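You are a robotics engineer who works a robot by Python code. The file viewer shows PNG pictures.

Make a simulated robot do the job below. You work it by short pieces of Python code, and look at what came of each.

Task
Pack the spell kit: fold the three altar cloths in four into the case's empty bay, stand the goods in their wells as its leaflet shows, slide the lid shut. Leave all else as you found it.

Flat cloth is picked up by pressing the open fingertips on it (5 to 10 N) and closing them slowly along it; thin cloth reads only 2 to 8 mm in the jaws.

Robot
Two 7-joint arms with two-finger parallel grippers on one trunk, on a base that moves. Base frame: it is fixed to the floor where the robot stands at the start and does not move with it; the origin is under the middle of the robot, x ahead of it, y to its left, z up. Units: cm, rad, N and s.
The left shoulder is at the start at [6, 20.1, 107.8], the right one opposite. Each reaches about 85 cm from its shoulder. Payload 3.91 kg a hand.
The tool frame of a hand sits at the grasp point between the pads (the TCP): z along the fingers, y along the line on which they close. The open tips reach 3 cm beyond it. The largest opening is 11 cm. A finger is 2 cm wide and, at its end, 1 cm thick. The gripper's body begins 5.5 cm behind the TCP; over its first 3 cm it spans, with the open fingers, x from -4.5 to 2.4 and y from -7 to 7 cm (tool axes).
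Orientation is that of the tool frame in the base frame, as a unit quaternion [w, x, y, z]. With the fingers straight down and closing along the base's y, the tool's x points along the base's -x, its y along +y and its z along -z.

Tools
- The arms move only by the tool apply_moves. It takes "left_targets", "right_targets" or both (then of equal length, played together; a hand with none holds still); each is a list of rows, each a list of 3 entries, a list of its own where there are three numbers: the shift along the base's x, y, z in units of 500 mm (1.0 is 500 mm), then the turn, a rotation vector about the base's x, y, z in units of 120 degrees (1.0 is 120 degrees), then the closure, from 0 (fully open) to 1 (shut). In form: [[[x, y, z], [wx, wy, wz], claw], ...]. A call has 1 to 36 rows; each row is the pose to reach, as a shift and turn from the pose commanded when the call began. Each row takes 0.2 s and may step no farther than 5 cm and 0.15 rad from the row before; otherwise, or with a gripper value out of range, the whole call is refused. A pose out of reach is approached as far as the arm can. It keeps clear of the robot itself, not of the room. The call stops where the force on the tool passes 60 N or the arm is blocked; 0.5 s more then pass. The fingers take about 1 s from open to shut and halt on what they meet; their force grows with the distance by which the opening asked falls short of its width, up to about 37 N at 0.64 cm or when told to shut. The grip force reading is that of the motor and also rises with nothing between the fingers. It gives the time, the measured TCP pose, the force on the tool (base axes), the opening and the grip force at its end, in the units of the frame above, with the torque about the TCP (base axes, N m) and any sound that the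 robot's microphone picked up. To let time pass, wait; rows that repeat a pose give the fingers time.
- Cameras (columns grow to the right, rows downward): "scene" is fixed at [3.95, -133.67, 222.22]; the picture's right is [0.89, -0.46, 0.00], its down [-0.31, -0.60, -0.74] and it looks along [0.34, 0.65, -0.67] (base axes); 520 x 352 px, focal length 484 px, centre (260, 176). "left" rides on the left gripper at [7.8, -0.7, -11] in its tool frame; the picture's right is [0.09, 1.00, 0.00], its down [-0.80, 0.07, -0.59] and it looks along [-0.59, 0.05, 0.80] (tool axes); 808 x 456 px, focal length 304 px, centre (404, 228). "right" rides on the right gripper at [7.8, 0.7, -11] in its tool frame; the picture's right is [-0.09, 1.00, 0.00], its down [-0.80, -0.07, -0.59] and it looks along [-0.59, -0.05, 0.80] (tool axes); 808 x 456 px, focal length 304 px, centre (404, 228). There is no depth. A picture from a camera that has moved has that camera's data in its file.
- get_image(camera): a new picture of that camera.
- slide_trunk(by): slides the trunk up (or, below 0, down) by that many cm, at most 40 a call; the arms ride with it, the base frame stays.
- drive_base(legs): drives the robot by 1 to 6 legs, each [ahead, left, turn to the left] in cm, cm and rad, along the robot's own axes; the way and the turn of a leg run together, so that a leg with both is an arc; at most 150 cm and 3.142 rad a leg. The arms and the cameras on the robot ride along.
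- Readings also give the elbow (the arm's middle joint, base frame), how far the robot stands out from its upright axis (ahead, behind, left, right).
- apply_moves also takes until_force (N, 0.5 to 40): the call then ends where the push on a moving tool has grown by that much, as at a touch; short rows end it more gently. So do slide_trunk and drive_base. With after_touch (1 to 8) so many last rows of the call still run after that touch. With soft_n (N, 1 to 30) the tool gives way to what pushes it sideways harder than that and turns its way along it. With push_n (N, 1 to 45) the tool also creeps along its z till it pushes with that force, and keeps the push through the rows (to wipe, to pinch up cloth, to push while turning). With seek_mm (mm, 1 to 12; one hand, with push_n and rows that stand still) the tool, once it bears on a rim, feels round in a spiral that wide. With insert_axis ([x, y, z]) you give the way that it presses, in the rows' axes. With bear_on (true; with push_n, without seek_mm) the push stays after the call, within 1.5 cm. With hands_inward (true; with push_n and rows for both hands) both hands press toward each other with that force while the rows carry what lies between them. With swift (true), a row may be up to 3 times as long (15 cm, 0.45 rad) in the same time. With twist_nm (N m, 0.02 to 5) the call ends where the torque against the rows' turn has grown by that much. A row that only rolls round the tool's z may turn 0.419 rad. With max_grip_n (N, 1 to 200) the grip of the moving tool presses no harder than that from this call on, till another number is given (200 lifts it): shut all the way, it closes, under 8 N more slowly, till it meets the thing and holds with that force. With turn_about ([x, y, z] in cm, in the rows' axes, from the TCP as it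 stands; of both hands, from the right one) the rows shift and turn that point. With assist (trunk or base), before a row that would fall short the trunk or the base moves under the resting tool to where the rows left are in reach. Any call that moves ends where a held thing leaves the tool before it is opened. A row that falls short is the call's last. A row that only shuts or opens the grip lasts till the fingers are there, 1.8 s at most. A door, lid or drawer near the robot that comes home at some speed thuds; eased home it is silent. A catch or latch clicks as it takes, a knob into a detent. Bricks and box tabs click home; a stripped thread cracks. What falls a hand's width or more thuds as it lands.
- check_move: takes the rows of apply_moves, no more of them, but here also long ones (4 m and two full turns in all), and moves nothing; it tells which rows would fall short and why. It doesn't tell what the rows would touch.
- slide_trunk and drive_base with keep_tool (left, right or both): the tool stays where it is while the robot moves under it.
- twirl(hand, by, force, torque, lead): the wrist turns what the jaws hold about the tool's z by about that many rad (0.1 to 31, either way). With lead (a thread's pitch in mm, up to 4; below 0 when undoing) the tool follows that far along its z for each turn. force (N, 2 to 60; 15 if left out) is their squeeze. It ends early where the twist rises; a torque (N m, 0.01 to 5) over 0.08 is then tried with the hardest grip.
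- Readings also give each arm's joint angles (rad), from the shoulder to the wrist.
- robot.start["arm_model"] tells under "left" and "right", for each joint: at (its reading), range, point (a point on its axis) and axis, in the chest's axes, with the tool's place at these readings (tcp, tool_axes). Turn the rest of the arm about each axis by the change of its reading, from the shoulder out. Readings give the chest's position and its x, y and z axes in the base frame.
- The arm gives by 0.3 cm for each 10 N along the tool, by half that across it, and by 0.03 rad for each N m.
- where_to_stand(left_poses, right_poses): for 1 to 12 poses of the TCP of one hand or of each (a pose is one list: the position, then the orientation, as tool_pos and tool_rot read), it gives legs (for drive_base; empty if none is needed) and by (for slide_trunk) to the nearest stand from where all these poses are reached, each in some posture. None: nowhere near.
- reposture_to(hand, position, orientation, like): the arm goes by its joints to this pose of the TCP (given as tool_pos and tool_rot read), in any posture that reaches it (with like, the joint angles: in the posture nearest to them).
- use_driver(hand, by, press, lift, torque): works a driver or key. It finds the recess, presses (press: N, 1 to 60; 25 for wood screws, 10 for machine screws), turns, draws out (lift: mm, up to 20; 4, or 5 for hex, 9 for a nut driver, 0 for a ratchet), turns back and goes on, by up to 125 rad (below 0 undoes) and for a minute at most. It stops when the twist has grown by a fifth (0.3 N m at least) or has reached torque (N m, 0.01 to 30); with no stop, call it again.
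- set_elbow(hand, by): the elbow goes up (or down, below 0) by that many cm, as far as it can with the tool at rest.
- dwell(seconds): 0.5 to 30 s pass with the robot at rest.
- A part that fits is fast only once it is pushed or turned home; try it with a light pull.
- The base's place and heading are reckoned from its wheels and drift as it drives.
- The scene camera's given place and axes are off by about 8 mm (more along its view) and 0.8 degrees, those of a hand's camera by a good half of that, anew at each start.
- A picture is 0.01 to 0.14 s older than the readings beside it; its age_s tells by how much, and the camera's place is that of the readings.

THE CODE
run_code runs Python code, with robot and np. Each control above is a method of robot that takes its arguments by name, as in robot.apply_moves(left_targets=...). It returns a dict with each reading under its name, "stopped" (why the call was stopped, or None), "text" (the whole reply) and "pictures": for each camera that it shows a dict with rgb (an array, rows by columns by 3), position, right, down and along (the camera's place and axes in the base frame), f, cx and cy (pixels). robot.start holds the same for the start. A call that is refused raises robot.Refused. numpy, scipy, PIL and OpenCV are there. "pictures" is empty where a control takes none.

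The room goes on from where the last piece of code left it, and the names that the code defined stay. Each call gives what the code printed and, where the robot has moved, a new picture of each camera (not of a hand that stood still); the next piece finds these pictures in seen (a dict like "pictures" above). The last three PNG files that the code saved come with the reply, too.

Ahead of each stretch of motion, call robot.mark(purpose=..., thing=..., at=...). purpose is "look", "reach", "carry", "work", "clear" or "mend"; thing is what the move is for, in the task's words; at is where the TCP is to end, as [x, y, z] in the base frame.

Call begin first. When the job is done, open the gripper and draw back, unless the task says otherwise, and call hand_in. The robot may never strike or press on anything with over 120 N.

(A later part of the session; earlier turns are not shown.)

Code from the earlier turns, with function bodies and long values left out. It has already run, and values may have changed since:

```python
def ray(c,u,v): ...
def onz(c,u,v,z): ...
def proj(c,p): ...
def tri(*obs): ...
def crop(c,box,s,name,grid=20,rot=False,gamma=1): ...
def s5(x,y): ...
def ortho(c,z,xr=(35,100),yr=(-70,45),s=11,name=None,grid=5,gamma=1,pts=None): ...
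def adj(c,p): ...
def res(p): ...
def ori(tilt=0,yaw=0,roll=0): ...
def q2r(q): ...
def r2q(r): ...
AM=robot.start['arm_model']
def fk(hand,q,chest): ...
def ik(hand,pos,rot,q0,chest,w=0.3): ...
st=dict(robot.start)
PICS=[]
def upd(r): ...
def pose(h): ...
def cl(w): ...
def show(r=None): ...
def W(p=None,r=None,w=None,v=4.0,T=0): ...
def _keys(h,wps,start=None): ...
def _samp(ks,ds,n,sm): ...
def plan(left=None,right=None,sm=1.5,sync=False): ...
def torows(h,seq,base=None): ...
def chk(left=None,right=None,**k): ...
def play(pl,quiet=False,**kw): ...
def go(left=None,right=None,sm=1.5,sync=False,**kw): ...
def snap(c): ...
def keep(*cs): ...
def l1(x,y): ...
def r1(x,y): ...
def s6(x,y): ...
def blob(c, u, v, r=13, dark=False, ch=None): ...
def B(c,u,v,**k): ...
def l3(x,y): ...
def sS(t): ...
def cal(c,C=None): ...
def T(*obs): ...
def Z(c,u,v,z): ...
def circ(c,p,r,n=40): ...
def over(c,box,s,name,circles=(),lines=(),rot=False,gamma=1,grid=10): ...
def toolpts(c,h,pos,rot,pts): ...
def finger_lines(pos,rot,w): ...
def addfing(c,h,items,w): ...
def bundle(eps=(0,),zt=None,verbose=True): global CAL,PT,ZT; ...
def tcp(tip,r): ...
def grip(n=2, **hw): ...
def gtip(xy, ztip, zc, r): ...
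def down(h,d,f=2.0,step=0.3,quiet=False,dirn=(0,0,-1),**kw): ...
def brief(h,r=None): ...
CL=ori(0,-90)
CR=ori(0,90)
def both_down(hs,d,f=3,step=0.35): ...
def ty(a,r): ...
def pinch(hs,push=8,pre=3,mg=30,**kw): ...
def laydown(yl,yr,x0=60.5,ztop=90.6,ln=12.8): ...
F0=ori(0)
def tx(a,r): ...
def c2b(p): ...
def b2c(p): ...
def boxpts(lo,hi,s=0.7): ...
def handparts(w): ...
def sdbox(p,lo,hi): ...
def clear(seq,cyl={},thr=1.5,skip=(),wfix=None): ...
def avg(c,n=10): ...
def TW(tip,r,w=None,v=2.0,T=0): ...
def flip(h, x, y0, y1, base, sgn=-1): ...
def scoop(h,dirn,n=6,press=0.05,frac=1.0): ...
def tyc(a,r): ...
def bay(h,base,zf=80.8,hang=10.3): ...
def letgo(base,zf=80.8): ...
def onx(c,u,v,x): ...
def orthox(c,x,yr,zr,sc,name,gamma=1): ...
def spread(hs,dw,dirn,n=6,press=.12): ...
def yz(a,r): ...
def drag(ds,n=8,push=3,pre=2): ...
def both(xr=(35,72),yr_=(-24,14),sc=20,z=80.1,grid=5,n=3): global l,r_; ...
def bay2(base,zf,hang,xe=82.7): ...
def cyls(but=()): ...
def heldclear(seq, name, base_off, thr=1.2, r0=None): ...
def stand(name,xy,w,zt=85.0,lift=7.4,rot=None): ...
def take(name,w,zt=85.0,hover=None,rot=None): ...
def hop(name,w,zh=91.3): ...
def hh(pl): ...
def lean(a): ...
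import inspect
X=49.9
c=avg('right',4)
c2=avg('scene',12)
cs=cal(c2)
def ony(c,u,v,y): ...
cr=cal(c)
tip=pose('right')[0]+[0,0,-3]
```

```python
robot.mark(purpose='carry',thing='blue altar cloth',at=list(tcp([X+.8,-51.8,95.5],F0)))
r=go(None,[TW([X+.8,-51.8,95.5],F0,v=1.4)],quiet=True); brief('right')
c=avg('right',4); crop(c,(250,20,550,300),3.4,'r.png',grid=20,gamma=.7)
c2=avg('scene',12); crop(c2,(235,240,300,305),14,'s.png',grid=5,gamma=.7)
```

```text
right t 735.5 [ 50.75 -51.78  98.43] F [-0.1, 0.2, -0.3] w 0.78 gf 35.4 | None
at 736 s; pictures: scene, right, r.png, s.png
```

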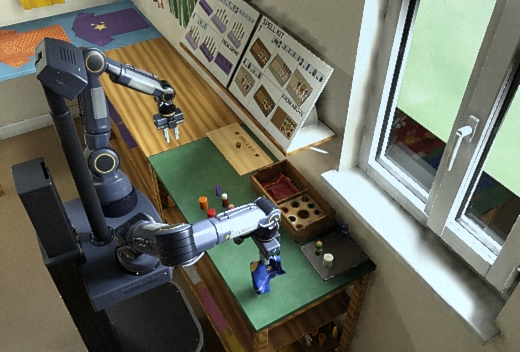

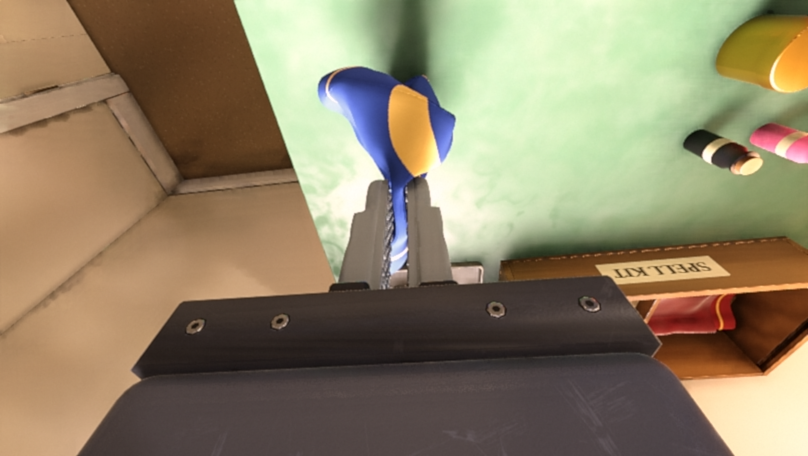

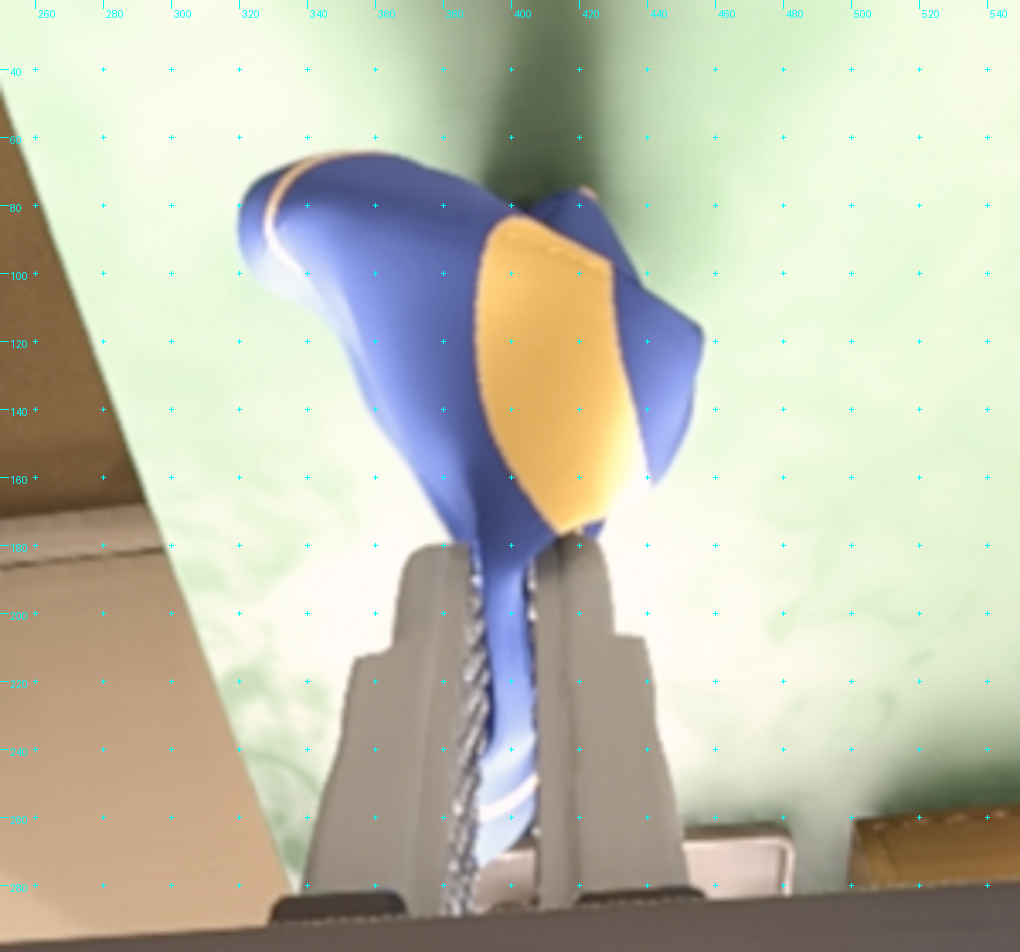

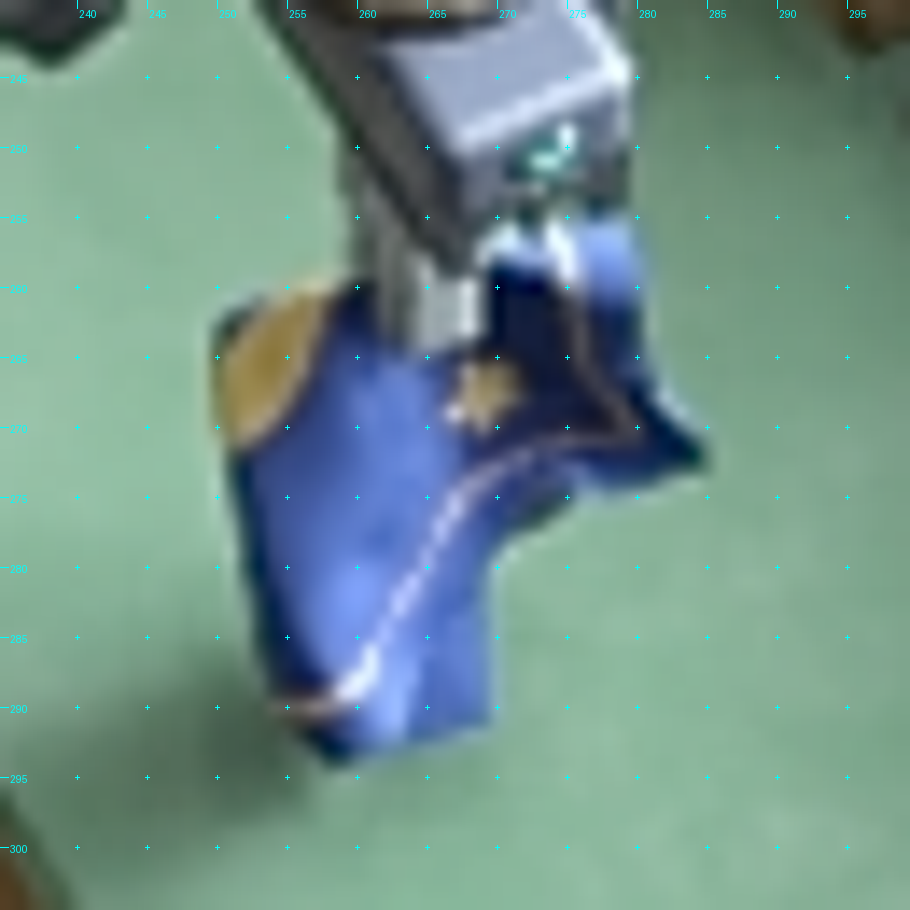

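```python
cs=cal(c2); cr=cal(c)
ortho(cs,79.86,(32,66),(-68,-30),24,'o.png',grid=2,gamma=.8)
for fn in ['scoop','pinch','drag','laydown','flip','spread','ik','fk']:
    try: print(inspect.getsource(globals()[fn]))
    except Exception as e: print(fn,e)
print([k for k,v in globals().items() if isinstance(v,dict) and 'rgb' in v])
```

```text
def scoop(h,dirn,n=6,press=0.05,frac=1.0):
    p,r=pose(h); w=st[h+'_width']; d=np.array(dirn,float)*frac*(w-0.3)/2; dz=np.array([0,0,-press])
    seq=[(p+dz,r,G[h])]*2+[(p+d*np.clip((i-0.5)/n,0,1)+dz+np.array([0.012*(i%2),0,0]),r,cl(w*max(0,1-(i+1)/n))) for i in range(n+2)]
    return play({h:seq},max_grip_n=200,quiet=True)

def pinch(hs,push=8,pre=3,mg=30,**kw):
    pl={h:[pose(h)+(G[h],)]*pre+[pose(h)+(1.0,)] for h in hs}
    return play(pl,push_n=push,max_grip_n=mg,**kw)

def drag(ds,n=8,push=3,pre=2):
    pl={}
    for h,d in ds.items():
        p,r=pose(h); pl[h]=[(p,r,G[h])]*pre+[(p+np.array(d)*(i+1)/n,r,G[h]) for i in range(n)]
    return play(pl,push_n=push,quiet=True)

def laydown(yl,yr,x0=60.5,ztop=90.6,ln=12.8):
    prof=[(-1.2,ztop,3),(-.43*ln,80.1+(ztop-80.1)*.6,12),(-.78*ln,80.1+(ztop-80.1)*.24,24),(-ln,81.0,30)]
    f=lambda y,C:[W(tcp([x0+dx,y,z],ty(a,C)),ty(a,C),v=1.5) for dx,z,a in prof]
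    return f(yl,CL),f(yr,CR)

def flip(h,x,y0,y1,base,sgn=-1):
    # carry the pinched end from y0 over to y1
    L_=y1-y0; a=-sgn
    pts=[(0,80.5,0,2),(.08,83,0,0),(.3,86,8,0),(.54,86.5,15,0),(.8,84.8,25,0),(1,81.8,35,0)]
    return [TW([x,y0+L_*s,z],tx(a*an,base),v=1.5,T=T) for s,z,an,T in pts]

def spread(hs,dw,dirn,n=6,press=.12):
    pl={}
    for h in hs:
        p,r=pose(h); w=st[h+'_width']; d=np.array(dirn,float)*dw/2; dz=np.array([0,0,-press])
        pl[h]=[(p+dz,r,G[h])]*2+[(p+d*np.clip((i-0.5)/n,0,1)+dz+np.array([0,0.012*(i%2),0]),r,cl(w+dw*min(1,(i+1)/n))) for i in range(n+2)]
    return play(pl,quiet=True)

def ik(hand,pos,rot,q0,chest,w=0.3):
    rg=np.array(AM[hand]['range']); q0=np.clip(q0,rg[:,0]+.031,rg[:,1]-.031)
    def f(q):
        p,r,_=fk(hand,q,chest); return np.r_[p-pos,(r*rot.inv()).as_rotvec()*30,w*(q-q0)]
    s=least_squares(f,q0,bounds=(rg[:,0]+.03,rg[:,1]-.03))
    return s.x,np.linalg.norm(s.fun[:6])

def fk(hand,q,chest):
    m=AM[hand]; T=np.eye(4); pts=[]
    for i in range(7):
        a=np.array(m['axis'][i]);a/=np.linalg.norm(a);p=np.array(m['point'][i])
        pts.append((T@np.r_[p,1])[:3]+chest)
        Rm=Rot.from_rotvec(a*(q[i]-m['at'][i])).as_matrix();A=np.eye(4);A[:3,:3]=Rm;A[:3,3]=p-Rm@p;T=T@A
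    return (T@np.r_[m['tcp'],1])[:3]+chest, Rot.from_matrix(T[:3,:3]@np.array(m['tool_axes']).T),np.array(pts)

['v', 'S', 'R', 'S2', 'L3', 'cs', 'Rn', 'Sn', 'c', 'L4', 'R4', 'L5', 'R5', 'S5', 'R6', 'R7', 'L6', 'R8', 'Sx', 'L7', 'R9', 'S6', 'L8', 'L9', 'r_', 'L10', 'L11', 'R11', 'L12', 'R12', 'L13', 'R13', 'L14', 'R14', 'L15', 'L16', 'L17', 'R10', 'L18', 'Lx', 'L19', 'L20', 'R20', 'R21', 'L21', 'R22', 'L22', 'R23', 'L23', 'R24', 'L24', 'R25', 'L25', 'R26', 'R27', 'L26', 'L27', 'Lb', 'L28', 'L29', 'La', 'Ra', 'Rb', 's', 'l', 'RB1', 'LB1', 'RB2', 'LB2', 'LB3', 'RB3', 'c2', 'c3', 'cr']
at 736 s; pictures: o.png
```

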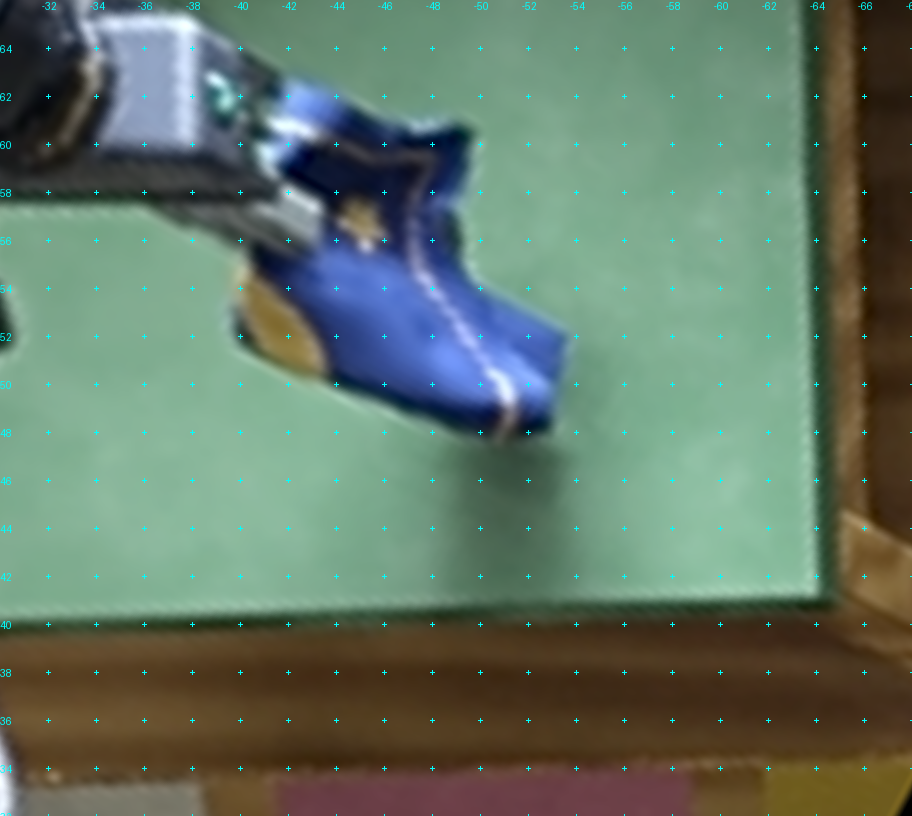

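```python
chk(None,[TW([51.3,-51.8,93.3],ty(-35,F0),v=1.5)])
print(AM['right']['range'])
q=np.array(st['right_joints'] if 'right_joints' in st else 0); print([k for k in st])
print(CL.as_matrix().round(2),CR.as_matrix().round(2),F0.as_matrix().round(2))
```

```text
7 rows: every row is in reach
[[-2.25147, 2.25147], [-1.46608, 2.05949], [-2.56563, 2.56563], [0.03491, 2.6529], [-2.86234, 2.86234], [-2.00713, 2.00713], [-3.00197, 3.00197]]
['stopped', 'text', 'time_s', 'left_tool_pos', 'left_tool_rot', 'left_force', 'left_ft_torque', 'left_width', 'left_finger_force', 'left_joint angles', 'left_elbow', 'right_tool_pos', 'right_tool_rot', 'right_force', 'right_ft_torque', 'right_width', 'right_finger_force', 'right_joint angles', 'right_elbow', 'trunk travel left (down, up)', 'robot x, y, heading', 'stands out', 'chest position', 'chest axes', 'pictures', 'arm_model', 'stops so far', 'stopped in leg 1', "left joints allow a turn about the tool's z of", "right joints allow a turn about the tool's z of", 'left_mean force', 'right_mean force', 'stopped in row 5 (right hand)', 'stopped in row 5 (left hand)', 'stopped in row 4 (right hand)', 'stopped in row 6 (right hand)', 'stopped in row 4 (left hand)', 'stopped in row 7 (left hand)', 'stopped in row 8 (left hand)', 'stopped in row 2 (left hand)', 'stopped in row 7 (right hand)', 'stopped in row 6 (left hand)', 'stopped in row 2 (right hand)', 'stopped in row 3 (right hand)', 'stopped in row 3 (left hand)', 'right hand out of reach, approached as far as the arm can', 'stopped in row 8 (right hand)']
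[[-0.  1.  0.]
 [ 1.  0.  0.]
 [ 0.  0. -1.]] [[-0. -1.  0.]
 [-1.  0.  0.]
 [-0.  0. -1.]] [[-1.  0.  0.]
 [ 0.  1.  0.]
 [ 0.  0. -1.]]
at 736 s; pictures: scene
```

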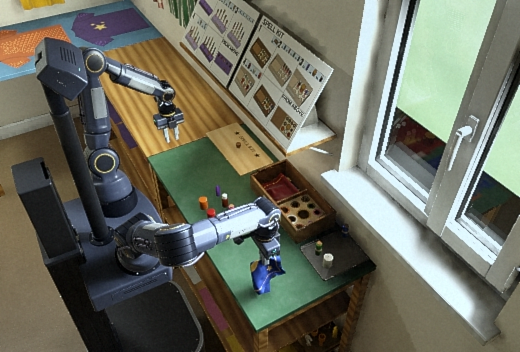

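```python
q0=np.array(st['right_joint angles']); chest=np.array(st['chest position'])
def track(wps,h='right',q=None,every=3):
    seq=plan(**{h:wps})[h]; q=np.array(st[h+'_joint angles']) if q is None else q
    for i,(p,r,g) in enumerate(seq):
        q,e=ik(h,p,r,q,np.array(st['chest position']),w=.2)
        if i%every==0 or i==len(seq)-1: print(i,p.round(1),q.round(2),round(e,2),'elb',fk(h,q,np.array(st['chest position']))[2][3].round(0))
for C,n in((CL,'CL'),(CR,'CR')):
    for tl in (70,85):
        wps=[TW([44,-48,86],F0),TW([37,-49,85],ty(45,C),v=3),TW([37,-50,80.8],ty(tl,C)),TW([41,-50,80.6],ty(tl,C))]
        print(n,tl); chk(None,wps)
track([TW([44,-48,86],F0),TW([37,-49,85],ty(45,CL),v=3),TW([37,-50,80.8],ty(80,CL)),TW([41,-50,80.6],ty(80,CL))])
print(st['stands out'])
```

```text
CL 70
26 rows: every row is in reach
CL 85
28 rows: every row is in reach
CR 70
26 rows: every row is in reach
CR 85
28 rows: every row is in reach
0 [ 50.4 -51.6  97.9] [ 1.29  0.56  1.22  1.83 -0.95  1.23  0.25] 0.0 elb [ 22. -59. 129.]
3 [ 47.2 -49.8  93.4] [ 1.34  0.58  1.17  2.   -1.03  1.09  0.35] 0.0 elb [ 21. -59. 128.]
6 [ 44.  -48.1  89.2] [ 1.36  0.61  1.1   2.15 -1.17  0.94  0.5 ] 0.0 elb [ 21. -60. 128.]
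9 [ 41.8 -48.2  88.5] [ 1.61  0.55  1.14  2.26 -1.13  0.65  0.68] 0.0 elb [ 16. -59. 129.]
12 [ 39.6 -48.5  88.1] [ 1.84  0.5   1.13  2.38 -1.12  0.32  0.85] 0.0 elb [ 13. -58. 131.]
15 [ 37.5 -48.7  87.7] [ 1.92  0.44  0.92  2.49 -1.06 -0.09  0.95] 0.0 elb [ 12. -56. 132.]
18 [ 35.4 -48.9  87.2] [ 2.02  0.53  0.77  2.58 -0.94 -0.41  0.9 ] 0.0 elb [ 10. -57. 130.]
21 [ 34.5 -49.5  84.2] [ 2.21  0.97  0.63  2.45 -1.43 -0.62  0.93] 0.0 elb [  0. -60. 118.]
24 [ 35.6 -50.   81.2] [ 2.18  1.26  0.52  2.22 -1.8  -0.85  1.07] 0.0 elb [ -1. -61. 109.]
26 [ 38.  -50.   81.1] [ 2.13  1.3   0.57  2.22 -1.71 -0.8   1.01] 0.0 elb [ -0. -62. 107.]
[44.0, 29.0, 43.0, 54.0]
at 736 s; pictures: scene
```

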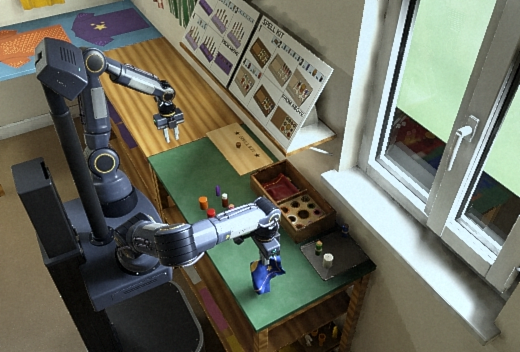

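```python
robot.mark(purpose='mend',thing='blue altar cloth: nest the inner layer again',at=list(tcp([51,-51.8,93.4],ty(-35,F0))))
r=go(None,[TW([51,-51.8,93.4],ty(-35,F0),v=1.2,T=7)],quiet=True); brief('right')
c=avg('right',4); crop(c,(250,20,550,300),3.4,'r.png',grid=20,gamma=.7)
c2=avg('scene',12); crop(c2,(235,240,300,305),14,'s.png',grid=5,gamma=.7)
```

```text
right t 737.9 [ 52.67 -51.79  95.89] F [0.0, -0.6, -0.5] w 0.78 gf 34.8 | None
at 738 s; pictures: scene, right, r.png, s.png
```

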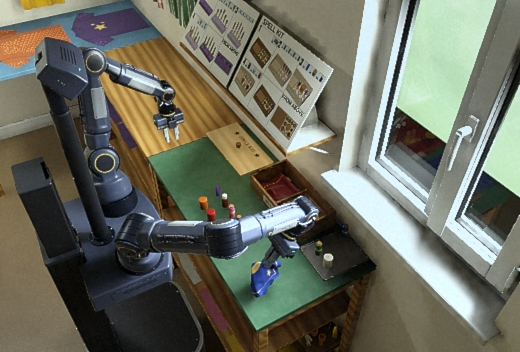

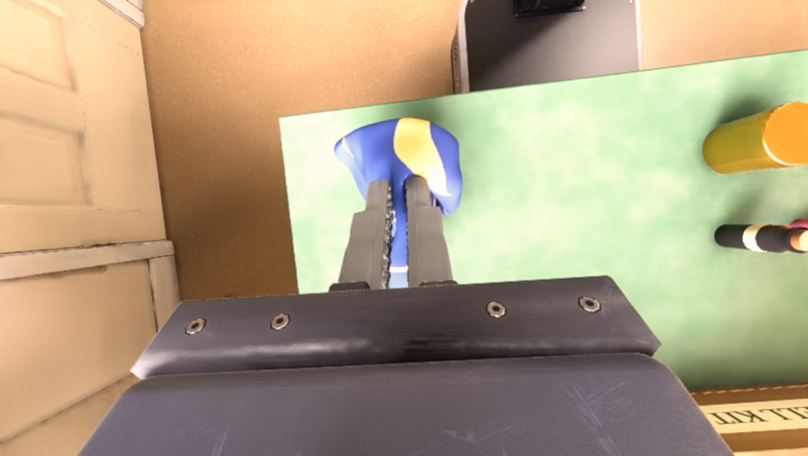

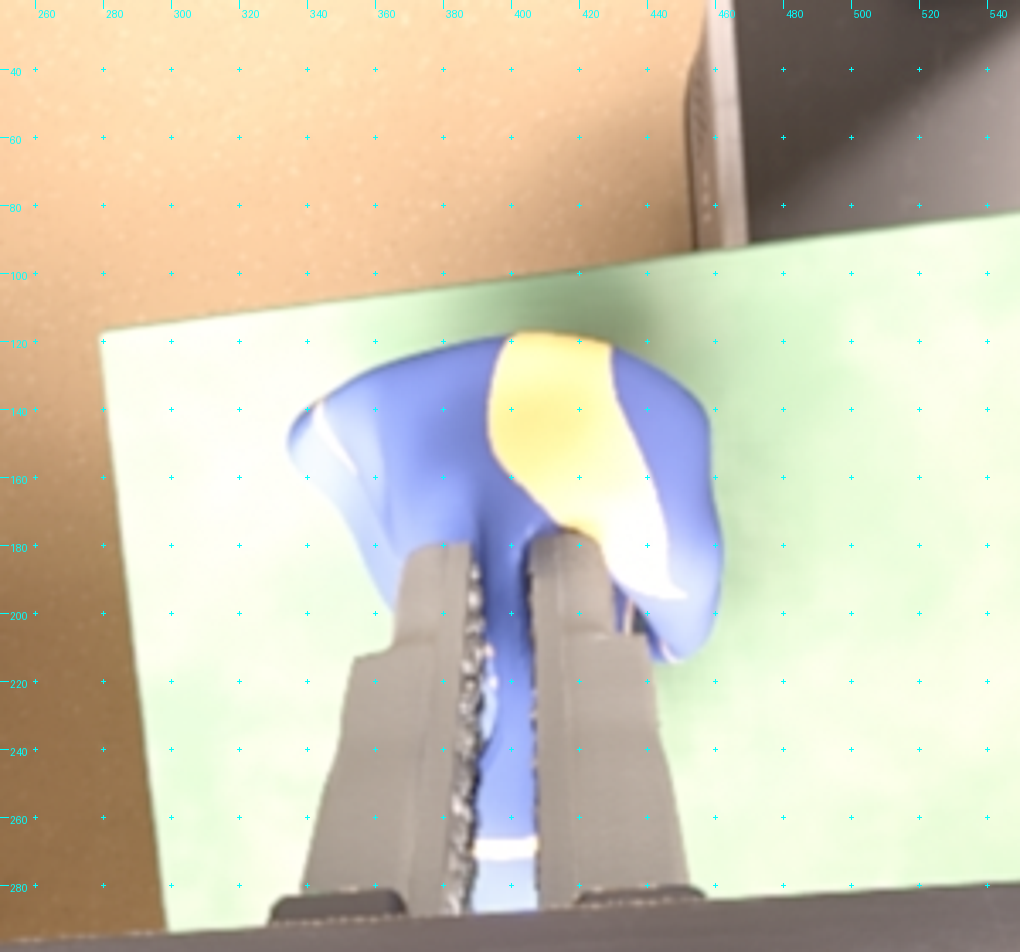

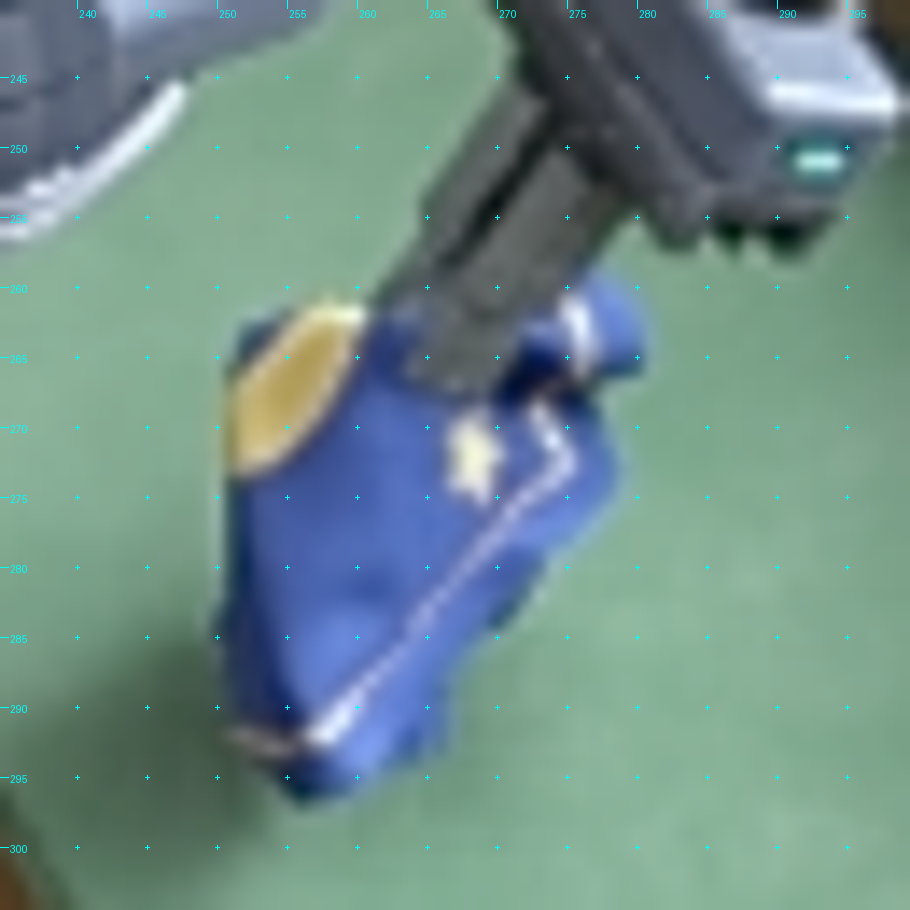

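```python
robot.mark(purpose='mend',thing='blue altar cloth: nest the inner layer again',at=list(tcp([44.3,-51.3,91.8],F0)))
r=go(None,[TW([47.5,-51.6,92.6],ty(-15,F0),v=1.0,T=4),TW([44.3,-51.3,91.8],F0,v=1.0,T=4)],quiet=True); brief('right')
c=avg('right',4); crop(c,(250,20,550,300),3.4,'r.png',grid=20,gamma=.7)
c2=avg('scene',12); crop(c2,(220,250,285,315),14,'s.png',grid=5,gamma=.7)
```

```text
right t 740.5 [ 44.32 -51.33  94.81] F [0.0, 0.0, -0.1] w 0.78 gf 35.6 | None
at 741 s; pictures: scene, right, r.png, s.png
```

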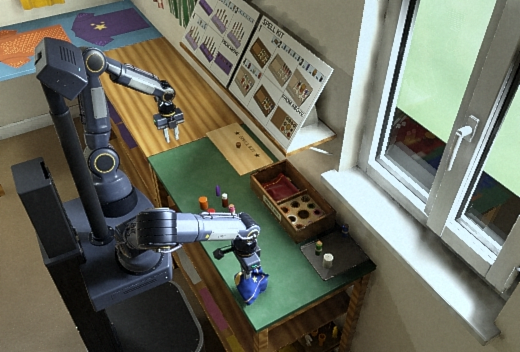

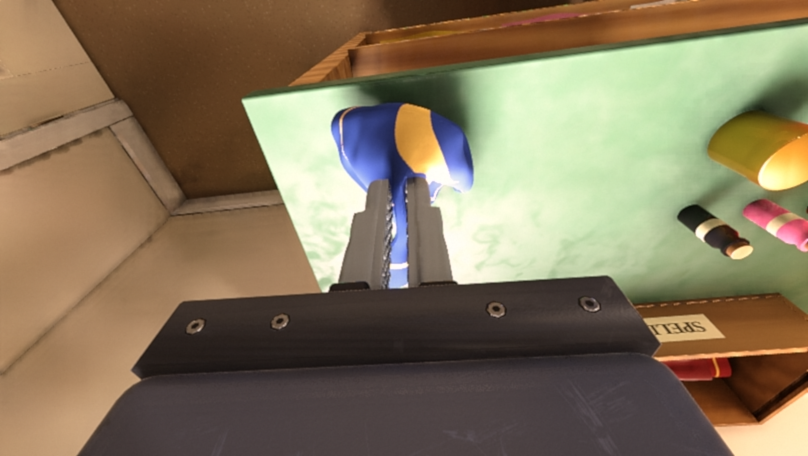

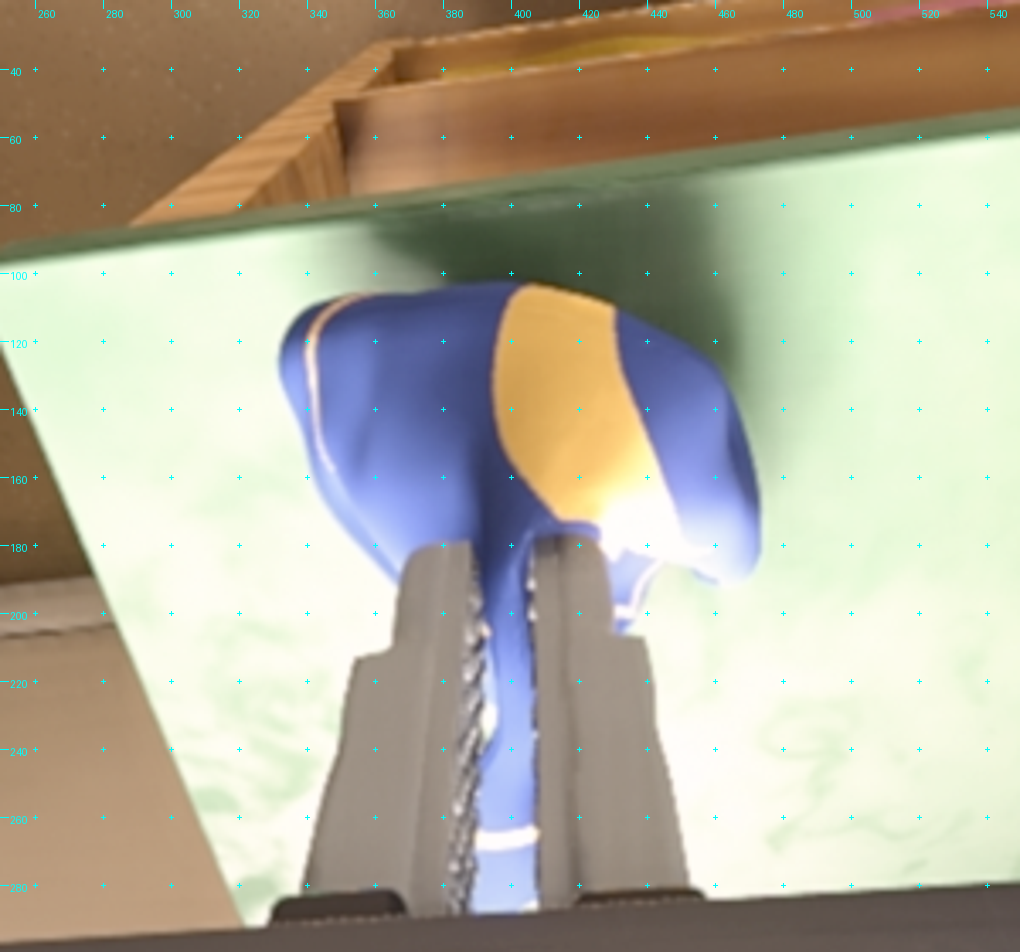

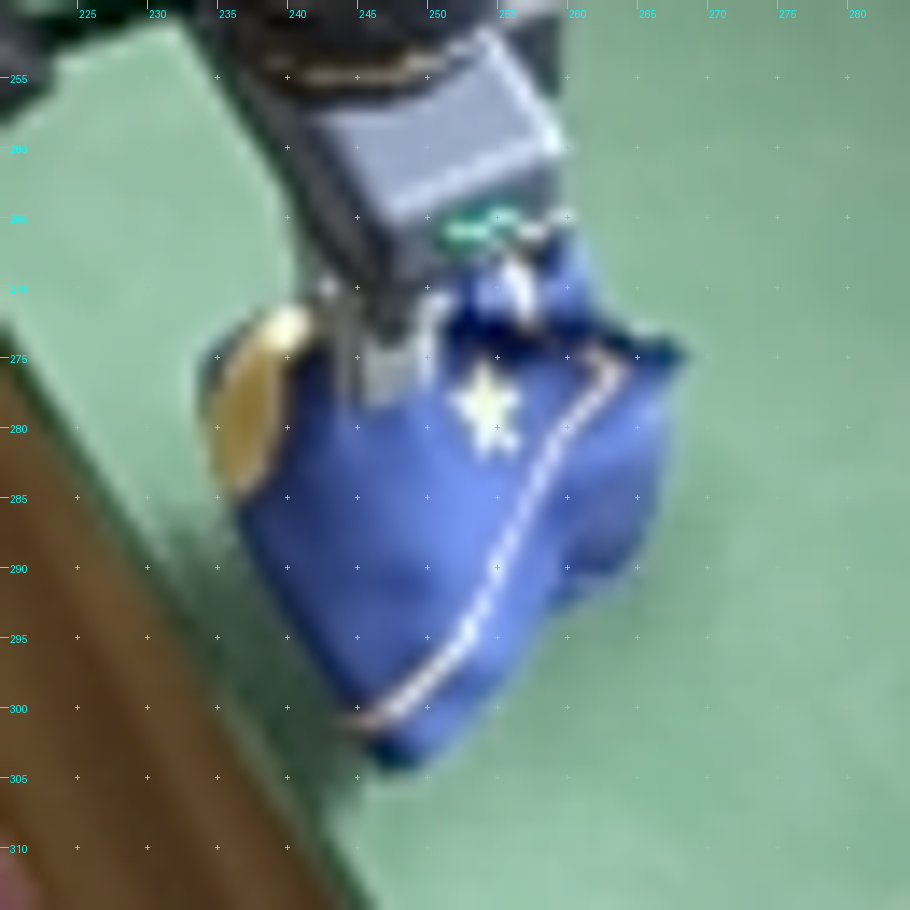

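```python
robot.mark(purpose='mend',thing='blue altar cloth: lay it at the table edge',at=list(tcp([44.5,-40.5,81.3],tx(-30,F0))))
wp=[TW([44.2,-49,89.5],tx(-4,F0),v=1.4),TW([44.2,-45.5,85.5],tx(-14,F0),v=1.4),TW([44.3,-42.6,82.7],tx(-24,F0),v=1.4),TW([44.5,-40.5,81.3],tx(-30,F0),v=1.2)]
print(clear(plan(None,wp)['right'],cyls(),thr=2))
r=go(None,wp,quiet=True); brief('right')
c=avg('right',4); crop(c,(150,0,600,330),2.4,'r.png',grid=20,gamma=.8)
c2=avg('scene',12); crop(c2,(205,245,285,315),12,'s.png',grid=5,gamma=.7)
```

```text
{('fing', 'table'): (0.75, 13)}
right t 744.2 [ 44.53 -38.97  83.96] F [-0.6, -0.5, -0.1] w 0.78 gf 34.4 | None
at 744 s; pictures: scene, right, r.png, s.png
```

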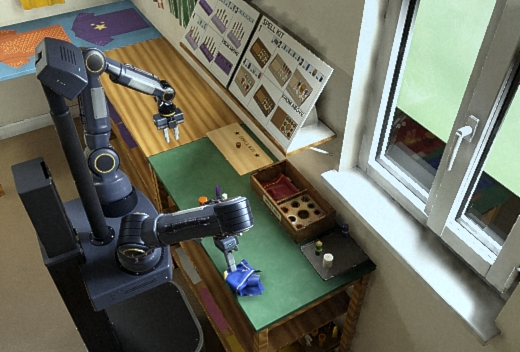

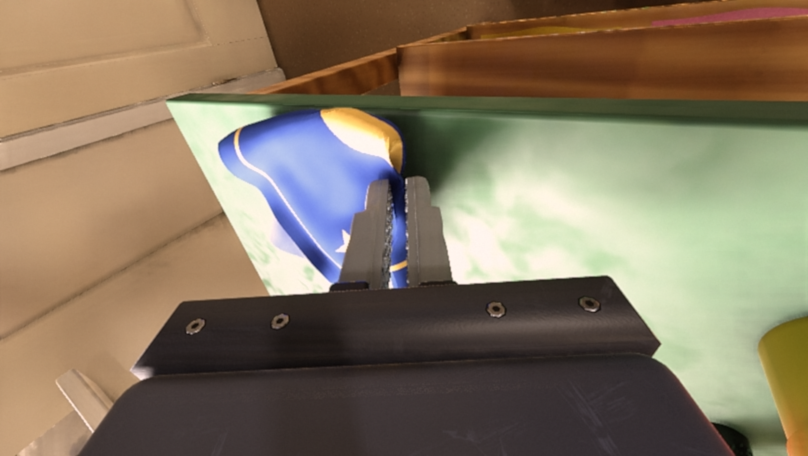

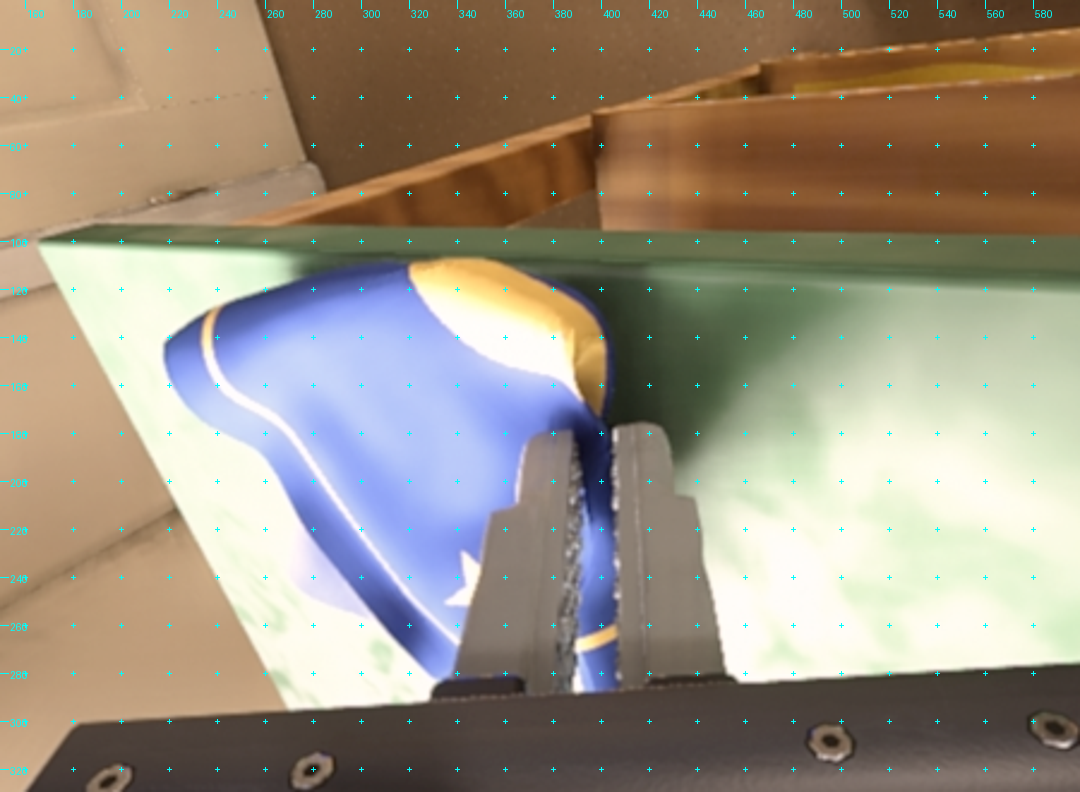

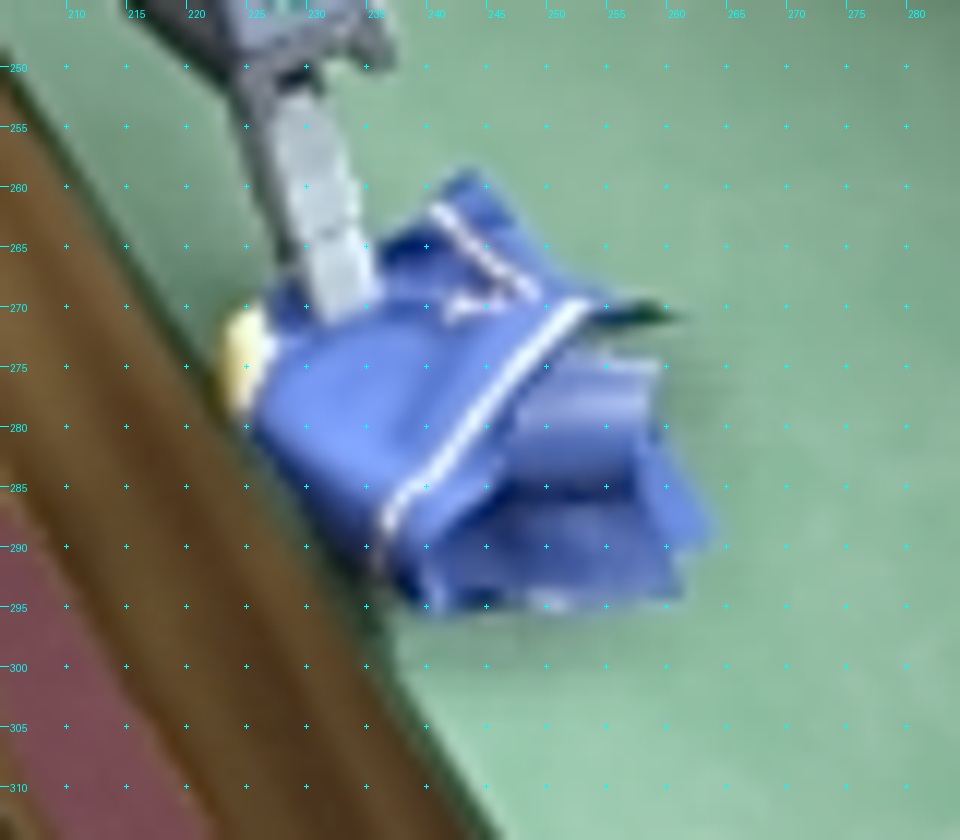

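```python
c2=avg('scene',30)
ortho(cal(c2),80.8,(36,58),(-60,-34),36,'o.png',grid=2,gamma=.7)
ortho(cal(c),81.5,(36,58),(-60,-34),36,'o2.png',grid=2,gamma=1)
import linecache
ks=[k for k in linecache.cache if not k.endswith('.py')]; print(len(ks),ks[-5:])
```

```text
223 ['code218', 'code219', 'code220', 'code221', 'code222']
at 744 s; pictures: o.png, o2.png
```

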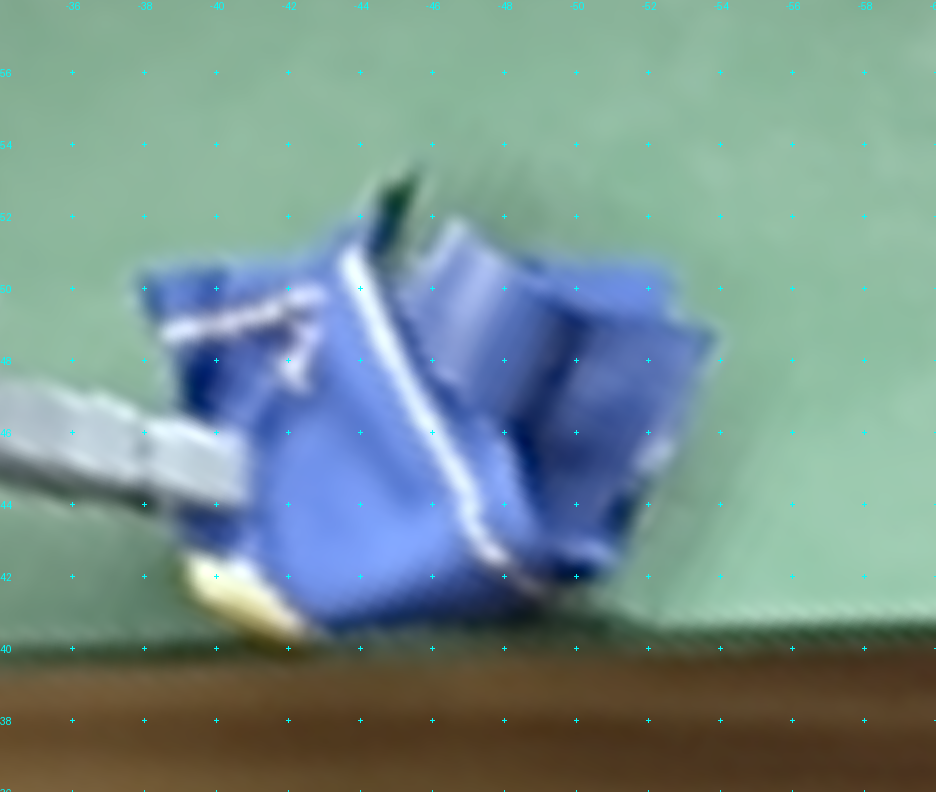

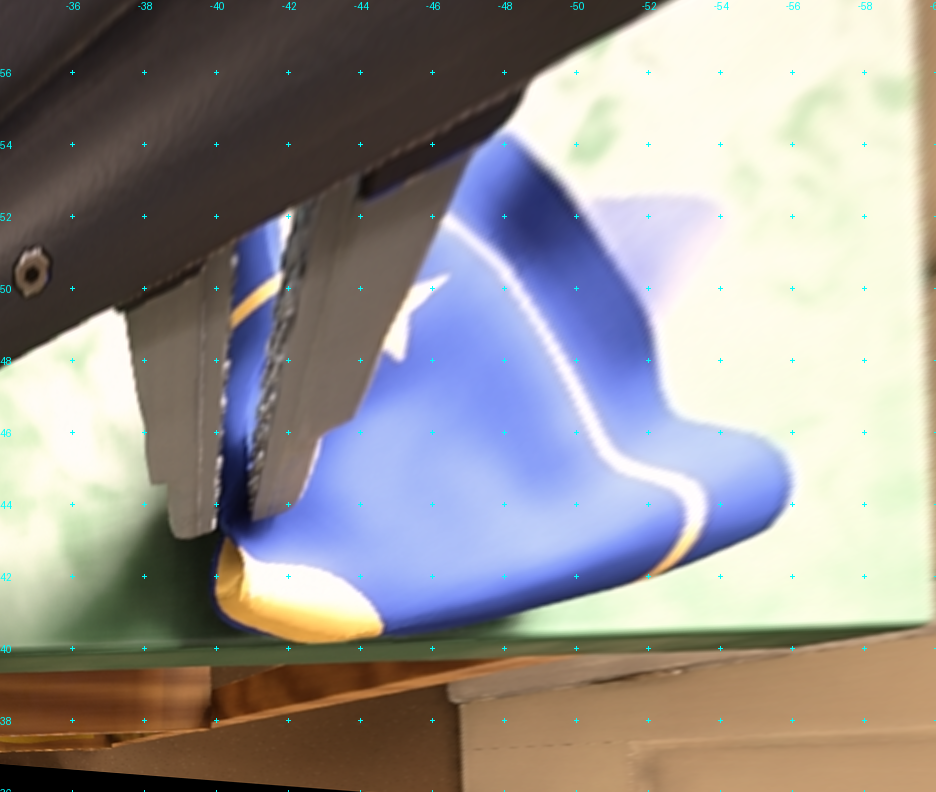

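```python
robot.mark(purpose='mend',thing='blue altar cloth: lay it at the table edge',at=list(tcp([42,-39.8,81.2],tx(-30,F0))))
r=go(None,[TW([42,-39.8,81.2],tx(-30,F0),v=.8)],quiet=True); brief('right')
robot.mark(purpose='clear',thing='blue altar cloth',at=[47,-43,98])
wp=[TW([42,-39.8,81.4],tx(-30,F0),2.0,T=2.5),TW([42,-38.6,82.6],tx(-28,F0),v=1),TW([42.3,-38,86],tx(-22,F0),v=1.6),W([45,-44,96],F0,3,v=2.5)]
r=go(None,wp,quiet=True); brief('right')
c=avg('right',6); crop(c,(150,0,600,330),2.4,'r.png',grid=20,gamma=1.2)
c2=avg('scene',20); crop(c2,(200,245,280,315),12,'s.png',grid=5,gamma=.7)
```

```text
right t 745.7 [ 41.94 -38.32  83.81] F [-0.5, -0.4, 0.0] w 0.78 gf 34.9 | None
right t 749.3 [ 45.05 -44.    95.87] F [-0.1, 0.1, -0.2] w 2.94 gf 0.1 | None
at 749 s; pictures: scene, right, r.png, s.png
```

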